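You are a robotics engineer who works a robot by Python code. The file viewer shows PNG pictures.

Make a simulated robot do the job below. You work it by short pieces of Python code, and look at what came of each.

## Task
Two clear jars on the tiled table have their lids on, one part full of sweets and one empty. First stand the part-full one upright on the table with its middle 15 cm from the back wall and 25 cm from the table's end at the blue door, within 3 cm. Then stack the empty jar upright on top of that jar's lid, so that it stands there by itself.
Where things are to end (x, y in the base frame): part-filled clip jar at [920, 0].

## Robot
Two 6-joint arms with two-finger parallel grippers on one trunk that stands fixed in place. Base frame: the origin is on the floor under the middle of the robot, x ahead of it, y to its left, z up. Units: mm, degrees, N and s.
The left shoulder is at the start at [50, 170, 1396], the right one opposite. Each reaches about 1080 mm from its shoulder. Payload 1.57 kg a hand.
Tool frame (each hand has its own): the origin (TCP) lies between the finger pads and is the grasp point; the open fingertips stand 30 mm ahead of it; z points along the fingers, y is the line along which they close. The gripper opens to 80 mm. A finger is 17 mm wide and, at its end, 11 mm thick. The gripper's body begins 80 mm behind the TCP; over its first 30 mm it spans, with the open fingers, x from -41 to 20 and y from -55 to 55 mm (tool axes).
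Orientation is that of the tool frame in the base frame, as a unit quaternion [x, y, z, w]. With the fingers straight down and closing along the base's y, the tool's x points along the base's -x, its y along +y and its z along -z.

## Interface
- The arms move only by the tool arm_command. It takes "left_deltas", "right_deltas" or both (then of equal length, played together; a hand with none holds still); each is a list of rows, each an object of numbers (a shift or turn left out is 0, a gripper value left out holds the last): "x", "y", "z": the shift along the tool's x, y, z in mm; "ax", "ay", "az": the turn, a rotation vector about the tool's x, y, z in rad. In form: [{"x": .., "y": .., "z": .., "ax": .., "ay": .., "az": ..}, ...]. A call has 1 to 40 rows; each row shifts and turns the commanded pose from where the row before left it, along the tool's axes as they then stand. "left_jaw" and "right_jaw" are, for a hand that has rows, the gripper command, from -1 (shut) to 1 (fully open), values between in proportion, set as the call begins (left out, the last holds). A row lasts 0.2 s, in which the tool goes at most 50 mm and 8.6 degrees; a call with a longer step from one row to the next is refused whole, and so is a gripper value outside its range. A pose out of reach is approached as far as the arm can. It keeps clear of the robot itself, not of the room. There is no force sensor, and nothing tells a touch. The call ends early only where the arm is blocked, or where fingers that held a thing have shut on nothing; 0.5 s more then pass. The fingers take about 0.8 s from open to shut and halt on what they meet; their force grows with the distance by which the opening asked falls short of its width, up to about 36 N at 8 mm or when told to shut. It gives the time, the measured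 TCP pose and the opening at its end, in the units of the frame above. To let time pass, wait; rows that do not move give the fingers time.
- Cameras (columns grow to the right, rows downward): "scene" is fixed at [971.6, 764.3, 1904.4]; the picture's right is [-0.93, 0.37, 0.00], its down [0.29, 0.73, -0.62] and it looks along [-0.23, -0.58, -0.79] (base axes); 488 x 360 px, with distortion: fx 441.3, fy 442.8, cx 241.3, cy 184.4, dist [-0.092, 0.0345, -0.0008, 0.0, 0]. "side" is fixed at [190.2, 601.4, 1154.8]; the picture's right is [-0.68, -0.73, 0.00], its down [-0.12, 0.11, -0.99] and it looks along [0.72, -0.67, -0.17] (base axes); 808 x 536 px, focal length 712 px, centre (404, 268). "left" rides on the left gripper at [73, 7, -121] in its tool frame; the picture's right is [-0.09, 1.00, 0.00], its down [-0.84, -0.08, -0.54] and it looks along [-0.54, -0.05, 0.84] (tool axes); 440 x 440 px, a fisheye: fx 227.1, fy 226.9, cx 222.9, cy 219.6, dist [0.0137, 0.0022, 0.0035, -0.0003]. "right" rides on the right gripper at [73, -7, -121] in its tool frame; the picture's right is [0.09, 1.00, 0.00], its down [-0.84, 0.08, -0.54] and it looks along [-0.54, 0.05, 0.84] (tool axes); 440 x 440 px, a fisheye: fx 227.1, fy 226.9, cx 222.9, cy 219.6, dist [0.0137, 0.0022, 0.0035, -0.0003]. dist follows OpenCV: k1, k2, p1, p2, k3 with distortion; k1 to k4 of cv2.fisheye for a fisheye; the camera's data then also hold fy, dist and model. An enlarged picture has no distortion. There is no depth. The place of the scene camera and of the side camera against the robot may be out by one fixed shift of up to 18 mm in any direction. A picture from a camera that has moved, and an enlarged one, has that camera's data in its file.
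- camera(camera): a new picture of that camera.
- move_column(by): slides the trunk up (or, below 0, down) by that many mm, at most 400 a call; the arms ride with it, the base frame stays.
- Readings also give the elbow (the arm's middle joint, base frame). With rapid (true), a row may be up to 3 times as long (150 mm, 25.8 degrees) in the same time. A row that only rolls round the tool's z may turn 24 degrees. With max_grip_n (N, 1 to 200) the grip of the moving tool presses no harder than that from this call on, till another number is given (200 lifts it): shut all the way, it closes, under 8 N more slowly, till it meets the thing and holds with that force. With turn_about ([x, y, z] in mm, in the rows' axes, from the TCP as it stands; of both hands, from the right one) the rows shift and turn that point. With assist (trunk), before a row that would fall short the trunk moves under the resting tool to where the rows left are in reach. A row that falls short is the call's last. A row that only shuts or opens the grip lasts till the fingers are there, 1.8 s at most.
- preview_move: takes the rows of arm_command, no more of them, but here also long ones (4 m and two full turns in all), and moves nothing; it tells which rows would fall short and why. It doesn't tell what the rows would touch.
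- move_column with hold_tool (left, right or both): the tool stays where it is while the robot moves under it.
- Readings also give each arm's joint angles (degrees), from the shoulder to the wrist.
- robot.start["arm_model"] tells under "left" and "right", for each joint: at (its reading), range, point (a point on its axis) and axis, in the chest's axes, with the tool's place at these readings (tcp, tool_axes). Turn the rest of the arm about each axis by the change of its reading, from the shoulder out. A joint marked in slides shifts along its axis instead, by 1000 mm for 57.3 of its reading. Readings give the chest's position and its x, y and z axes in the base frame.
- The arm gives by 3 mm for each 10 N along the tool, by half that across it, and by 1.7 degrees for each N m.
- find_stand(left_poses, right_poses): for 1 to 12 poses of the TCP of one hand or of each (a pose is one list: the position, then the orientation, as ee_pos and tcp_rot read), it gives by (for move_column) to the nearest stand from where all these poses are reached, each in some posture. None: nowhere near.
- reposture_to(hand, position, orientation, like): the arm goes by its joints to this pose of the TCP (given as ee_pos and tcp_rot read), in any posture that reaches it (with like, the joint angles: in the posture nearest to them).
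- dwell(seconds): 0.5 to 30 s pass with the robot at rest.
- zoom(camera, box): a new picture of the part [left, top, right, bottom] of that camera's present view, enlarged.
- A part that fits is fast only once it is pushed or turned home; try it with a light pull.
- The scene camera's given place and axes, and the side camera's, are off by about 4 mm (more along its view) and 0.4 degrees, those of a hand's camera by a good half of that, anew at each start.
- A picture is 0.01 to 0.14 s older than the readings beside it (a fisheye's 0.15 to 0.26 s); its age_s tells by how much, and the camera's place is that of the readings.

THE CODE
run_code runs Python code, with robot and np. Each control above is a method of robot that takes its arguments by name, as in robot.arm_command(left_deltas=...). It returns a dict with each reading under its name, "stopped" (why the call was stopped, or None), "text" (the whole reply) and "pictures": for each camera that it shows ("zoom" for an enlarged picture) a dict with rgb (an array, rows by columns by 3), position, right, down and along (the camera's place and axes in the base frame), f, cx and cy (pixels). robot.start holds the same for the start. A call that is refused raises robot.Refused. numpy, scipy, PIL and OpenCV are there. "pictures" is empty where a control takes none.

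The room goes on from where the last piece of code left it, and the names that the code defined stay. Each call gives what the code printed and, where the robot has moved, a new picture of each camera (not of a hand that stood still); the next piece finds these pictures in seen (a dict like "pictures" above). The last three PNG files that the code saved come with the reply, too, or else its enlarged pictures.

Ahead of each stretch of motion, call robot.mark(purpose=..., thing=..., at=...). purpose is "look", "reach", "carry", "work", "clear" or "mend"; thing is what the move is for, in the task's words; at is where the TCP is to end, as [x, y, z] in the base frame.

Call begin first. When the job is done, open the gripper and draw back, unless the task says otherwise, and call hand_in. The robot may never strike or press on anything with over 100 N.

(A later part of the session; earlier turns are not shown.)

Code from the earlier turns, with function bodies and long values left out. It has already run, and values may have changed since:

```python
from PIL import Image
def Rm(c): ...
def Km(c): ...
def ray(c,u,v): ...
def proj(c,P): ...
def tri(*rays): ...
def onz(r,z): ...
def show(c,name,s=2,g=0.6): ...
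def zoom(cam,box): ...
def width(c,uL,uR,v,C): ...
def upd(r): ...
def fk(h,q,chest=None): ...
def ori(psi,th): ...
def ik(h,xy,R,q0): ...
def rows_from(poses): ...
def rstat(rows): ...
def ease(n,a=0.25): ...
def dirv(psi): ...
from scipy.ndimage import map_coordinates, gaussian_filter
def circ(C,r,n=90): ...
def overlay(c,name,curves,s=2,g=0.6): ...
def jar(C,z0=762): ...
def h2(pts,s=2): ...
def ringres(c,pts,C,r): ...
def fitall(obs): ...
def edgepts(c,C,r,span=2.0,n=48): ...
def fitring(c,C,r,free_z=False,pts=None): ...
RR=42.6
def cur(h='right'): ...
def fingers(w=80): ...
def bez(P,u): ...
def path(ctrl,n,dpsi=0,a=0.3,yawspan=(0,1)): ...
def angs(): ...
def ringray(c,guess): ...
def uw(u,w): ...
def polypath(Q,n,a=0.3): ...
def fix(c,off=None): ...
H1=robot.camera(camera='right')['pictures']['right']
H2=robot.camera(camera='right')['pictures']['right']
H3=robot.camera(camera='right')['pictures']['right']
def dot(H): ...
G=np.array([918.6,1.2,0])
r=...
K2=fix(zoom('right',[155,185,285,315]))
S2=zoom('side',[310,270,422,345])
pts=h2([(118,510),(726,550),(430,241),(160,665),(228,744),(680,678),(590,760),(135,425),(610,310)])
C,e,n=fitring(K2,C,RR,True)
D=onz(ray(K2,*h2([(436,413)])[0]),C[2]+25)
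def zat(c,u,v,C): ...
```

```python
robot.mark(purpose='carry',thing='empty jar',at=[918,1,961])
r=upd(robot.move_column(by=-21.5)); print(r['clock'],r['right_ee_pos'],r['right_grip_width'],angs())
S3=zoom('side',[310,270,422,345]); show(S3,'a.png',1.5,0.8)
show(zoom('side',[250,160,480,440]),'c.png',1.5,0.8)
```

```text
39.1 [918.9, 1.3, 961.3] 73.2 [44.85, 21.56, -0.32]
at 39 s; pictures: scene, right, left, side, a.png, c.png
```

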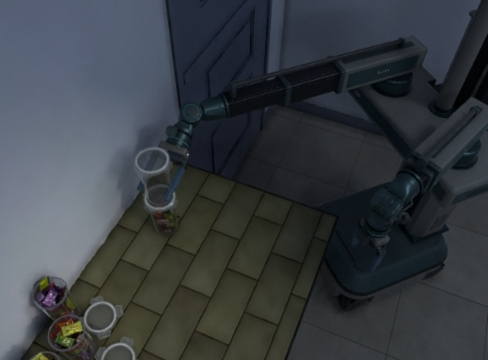

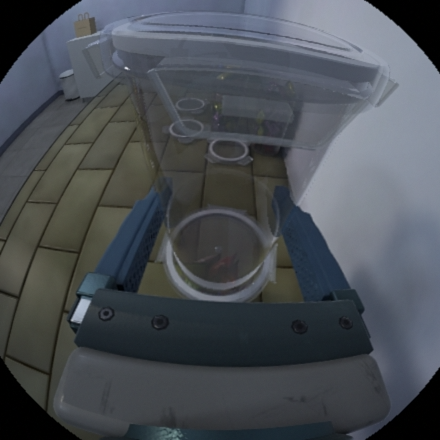

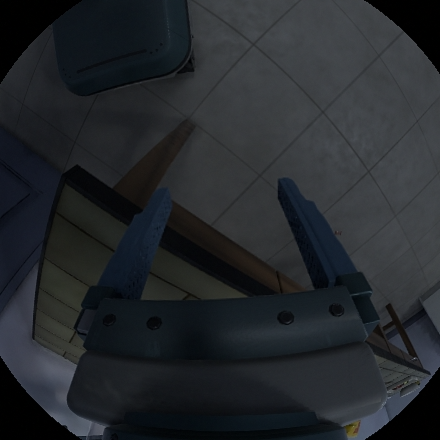

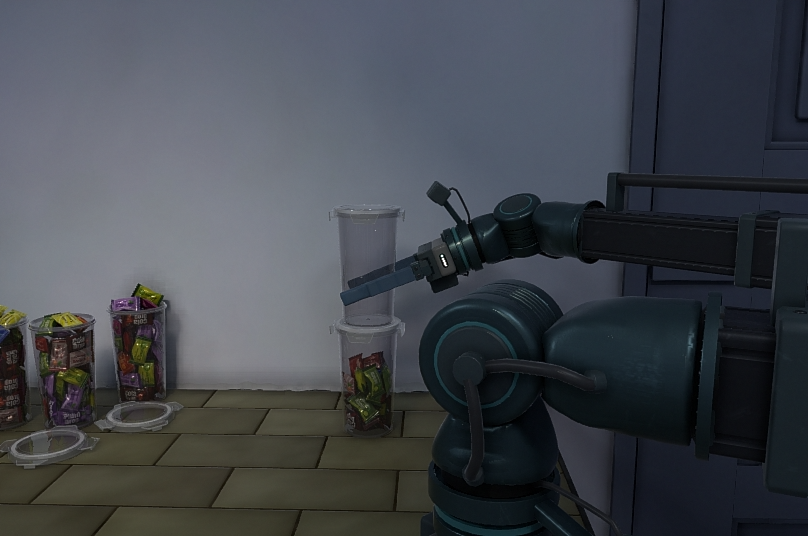

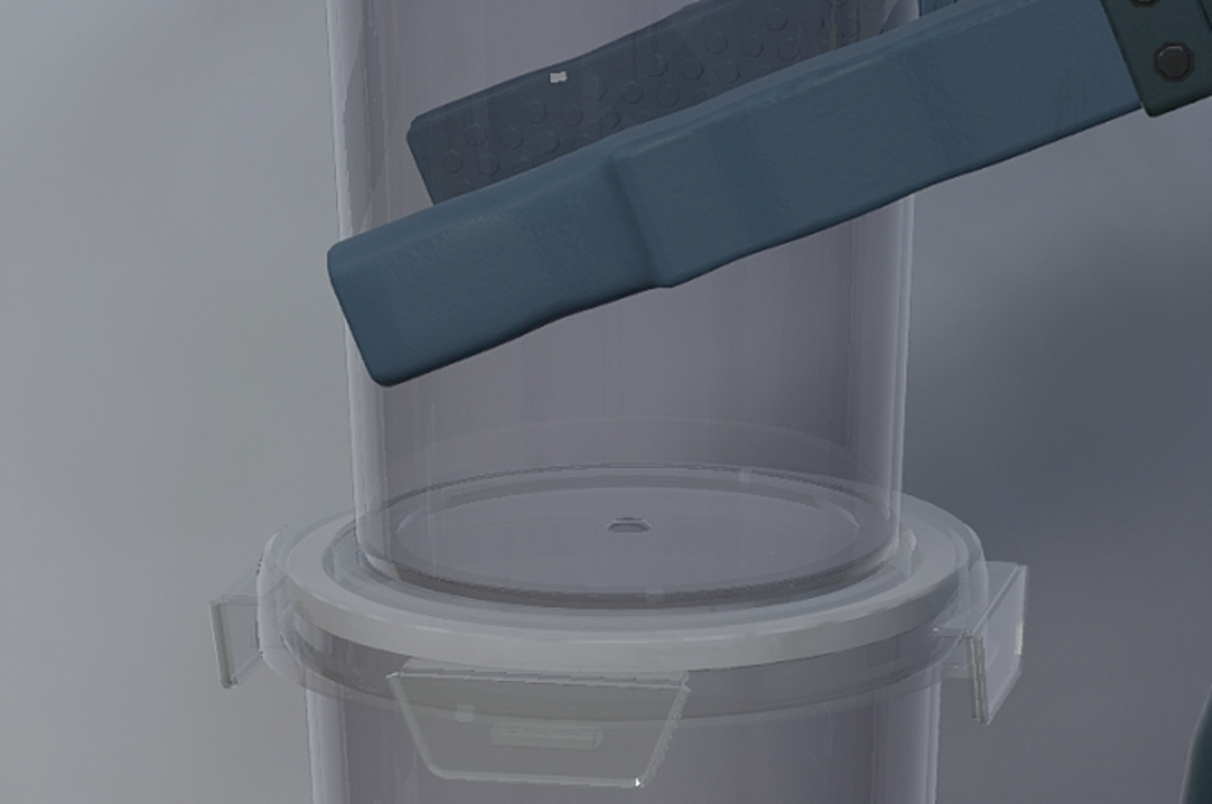

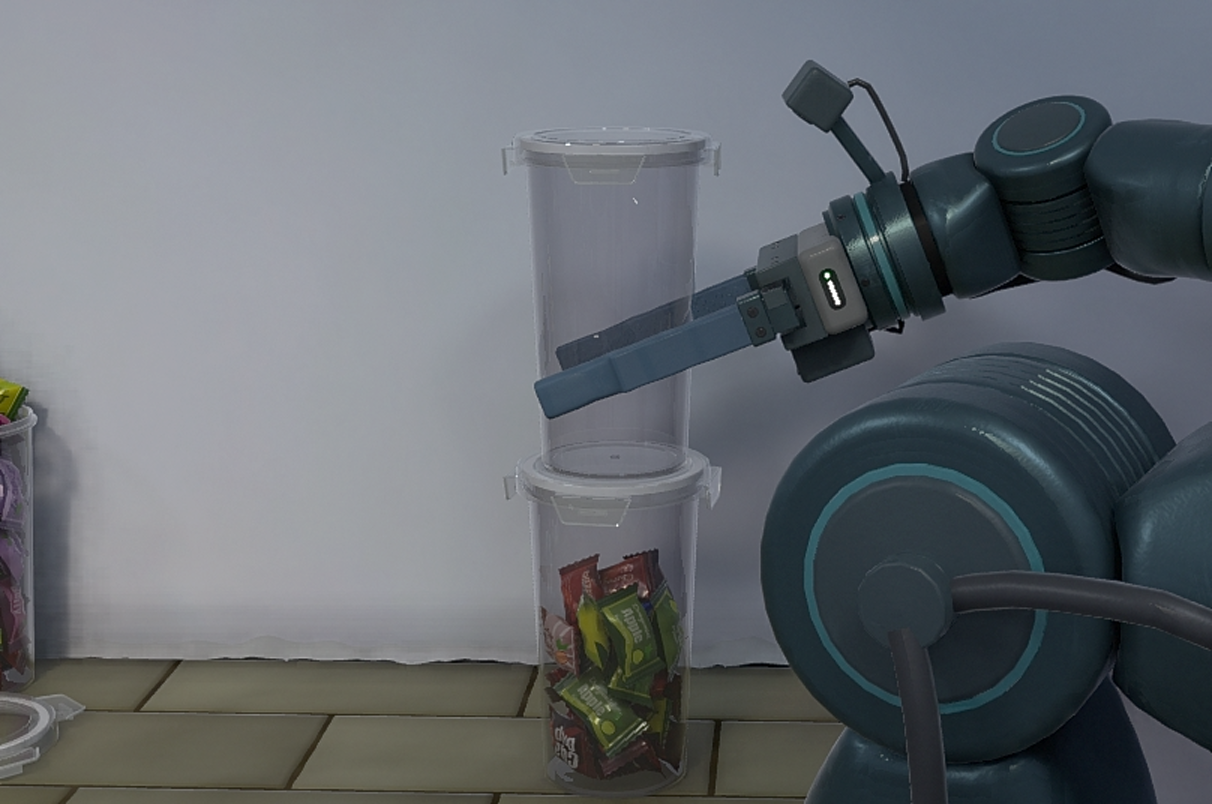

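```python
p,R=cur(); G=p-140*dirv(45)
robot.mark(purpose='clear',thing='empty jar',at=[float(v) for v in G])
r=upd(robot.arm_command(right_deltas=[{}],right_jaw=1)); print(r['clock'],r['right_ee_pos'],r['right_grip_width'],angs())
S3=zoom('side',[310,270,422,345]); show(S3,'a.png',1.5,0.8)
K3=fix(zoom('right',[130,130,320,320])); p,R=cur()
overlay(K3,'b.png',[circ(p,36.3),circ(p-[0,0,47],1,8)]+fingers())
```

```text
39.9 [919.2, 0.5, 961.0] 80.1 [44.94, 21.88, -0.38]
at 40 s; pictures: scene, right, side, a.png, b.png
```

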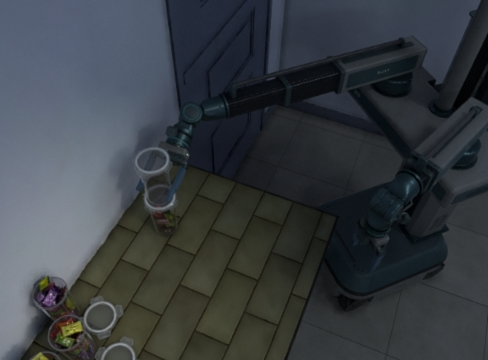

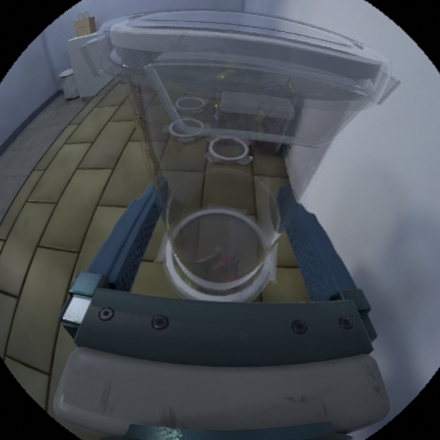

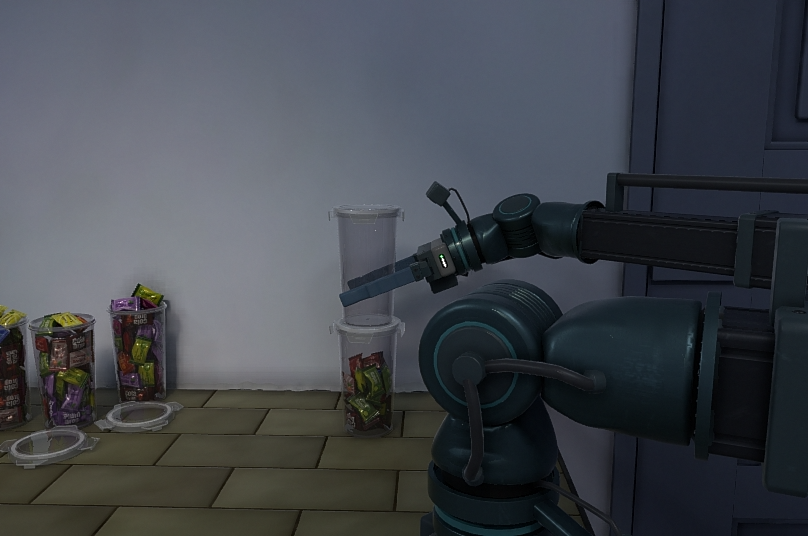

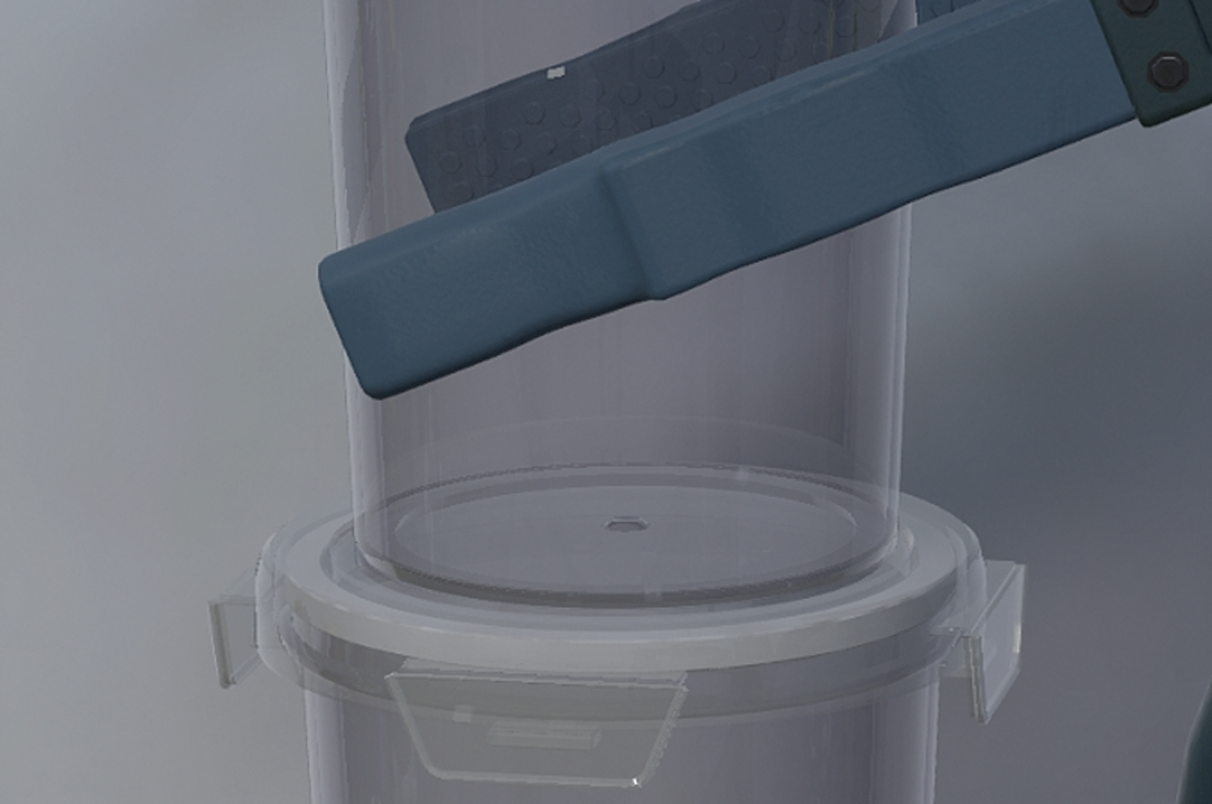

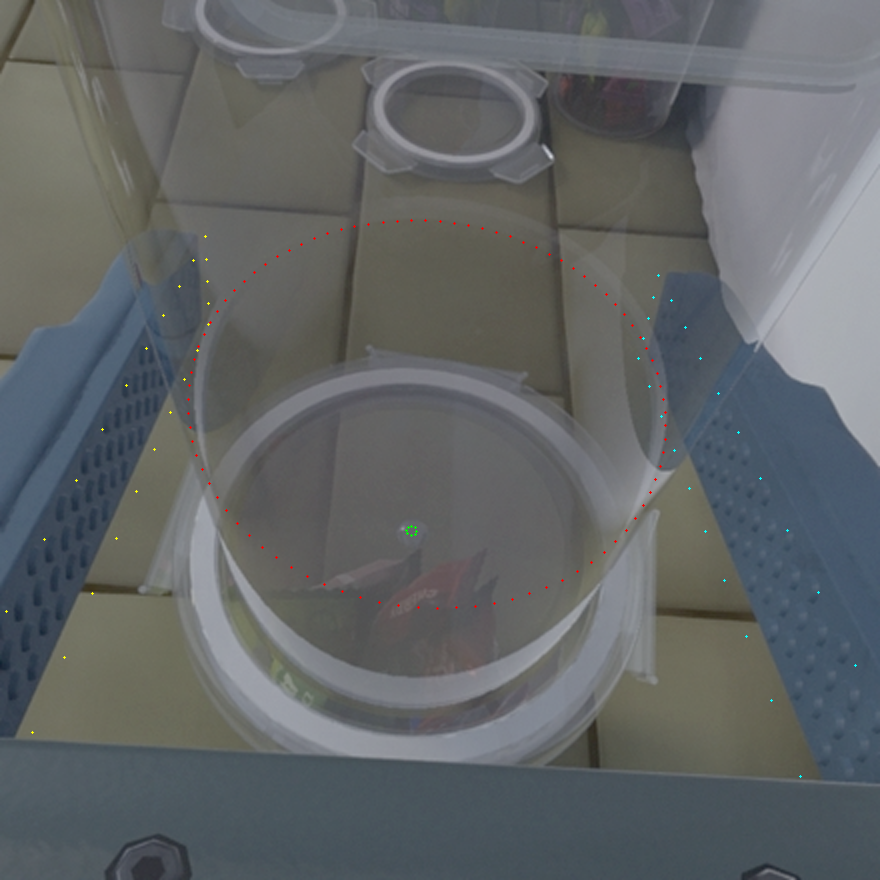

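```python
p,R=cur()
Q=[p]+[bez([p-70*dirv(45),p-115*dirv(45),p-150*dirv(45)+25*dirv(135)],t) for t in np.linspace(0,1,40)]
P=polypath(Q,10,0.45); rows=rows_from(P); print(rstat(rows))
robot.mark(purpose='clear',thing='empty jar',at=[float(v) for v in P[-1][0]])
pv=robot.preview_move(right_deltas=rows)['text']; print(pv)
if 'every row' in pv:
    r=upd(robot.arm_command(right_deltas=rows)); print(r['clock'],r['right_ee_pos'],r['right_grip_width'],angs())
show(zoom('side',[250,170,480,450]),'a.png',1.5,0.8)
ZS=zoom('scene',[100,135,220,245]); show(ZS,'b.png',2)
sc=robot.camera(camera='scene')['pictures']['scene']; sd=robot.camera(camera='side')['pictures']['side']
print('lower lid',tri(ray(sc,160,198),ray(sd,366,321.5)),'upper lid',tri(ray(sc,152,160),ray(sd,366.5,208)))
```

```text
(10, np.float64(27.9), np.float64(0.0))
every row is in reach
42.1 [795.3, -88.5, 960.9] 80.1 [44.98, 21.97, -0.42]
lower lid (array([913.8,  -0.4, 918.6]), [4.6, 4.6]) upper lid (array([ 911.1,   -2.2, 1073.3]), [3.2, 3.2])
at 42 s; pictures: scene, right, side, a.png, b.png
```

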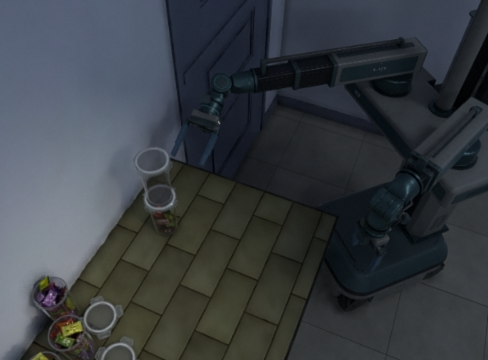

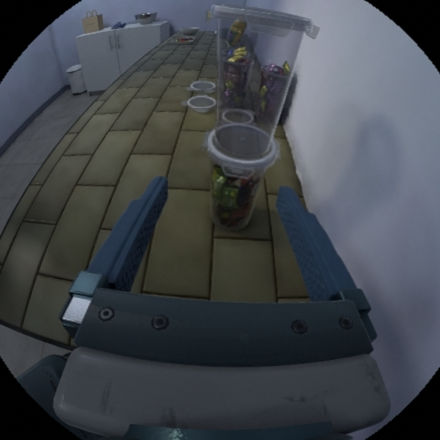

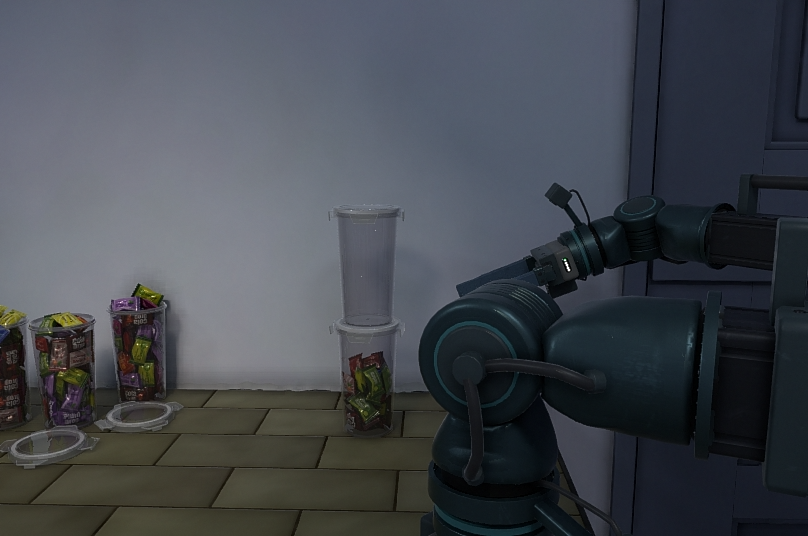

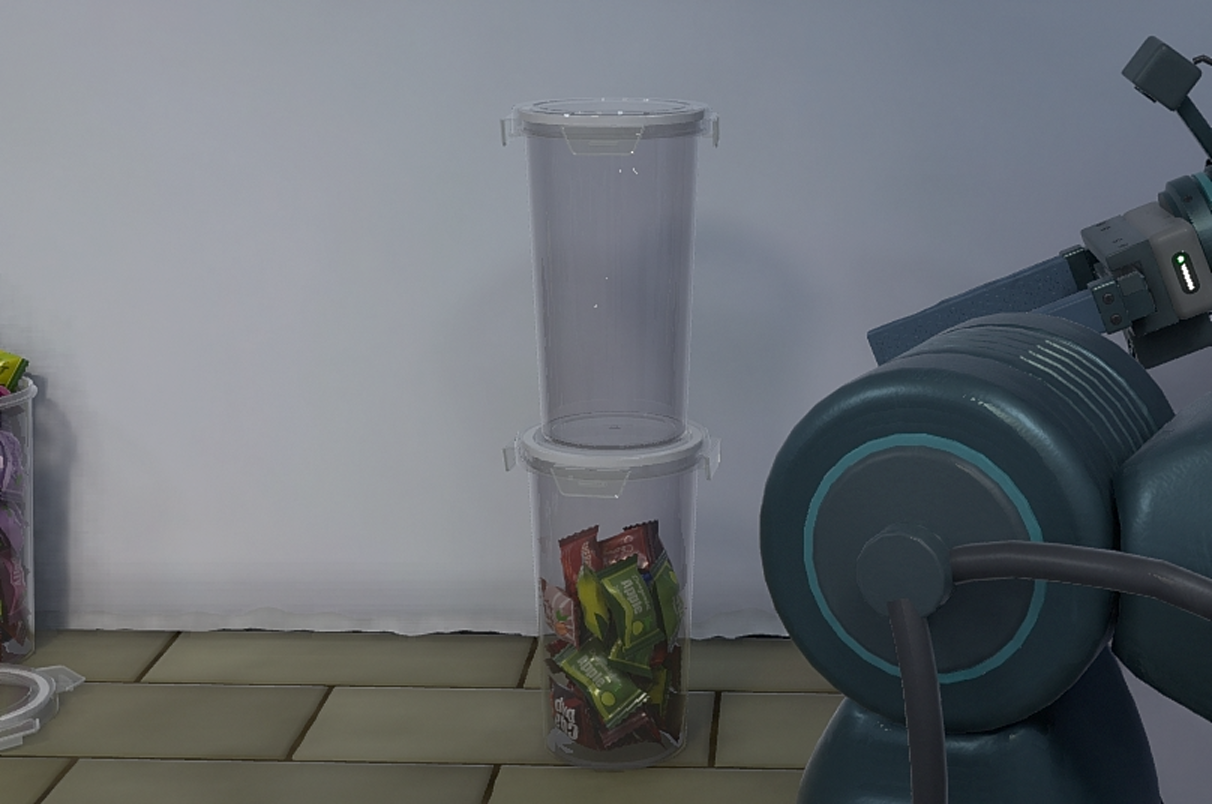

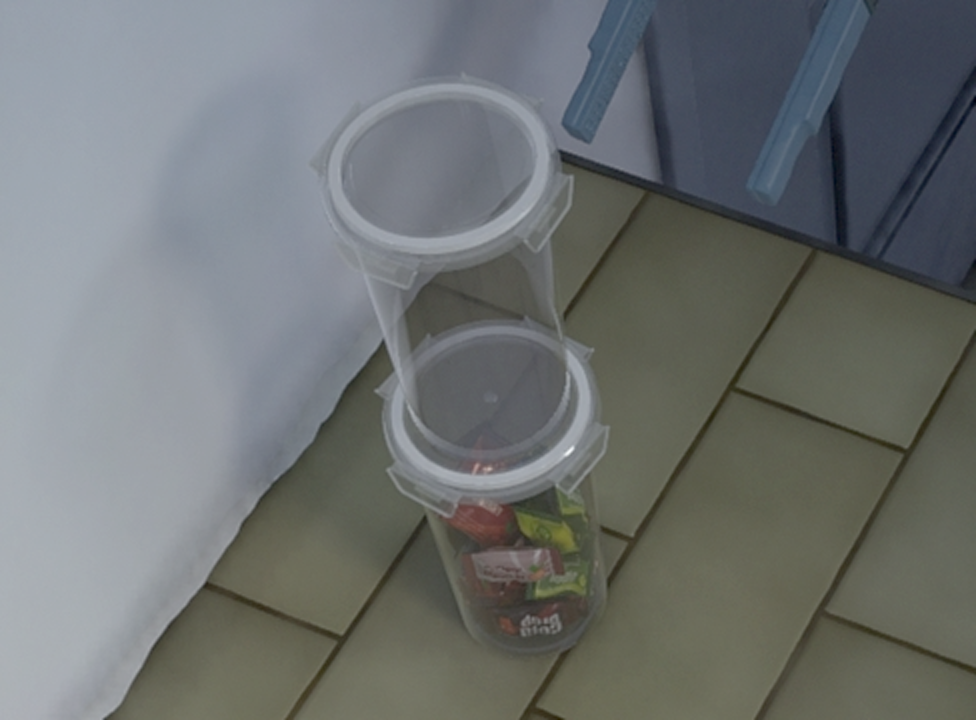

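Request:
hand_in()

```text
Handed in.
```

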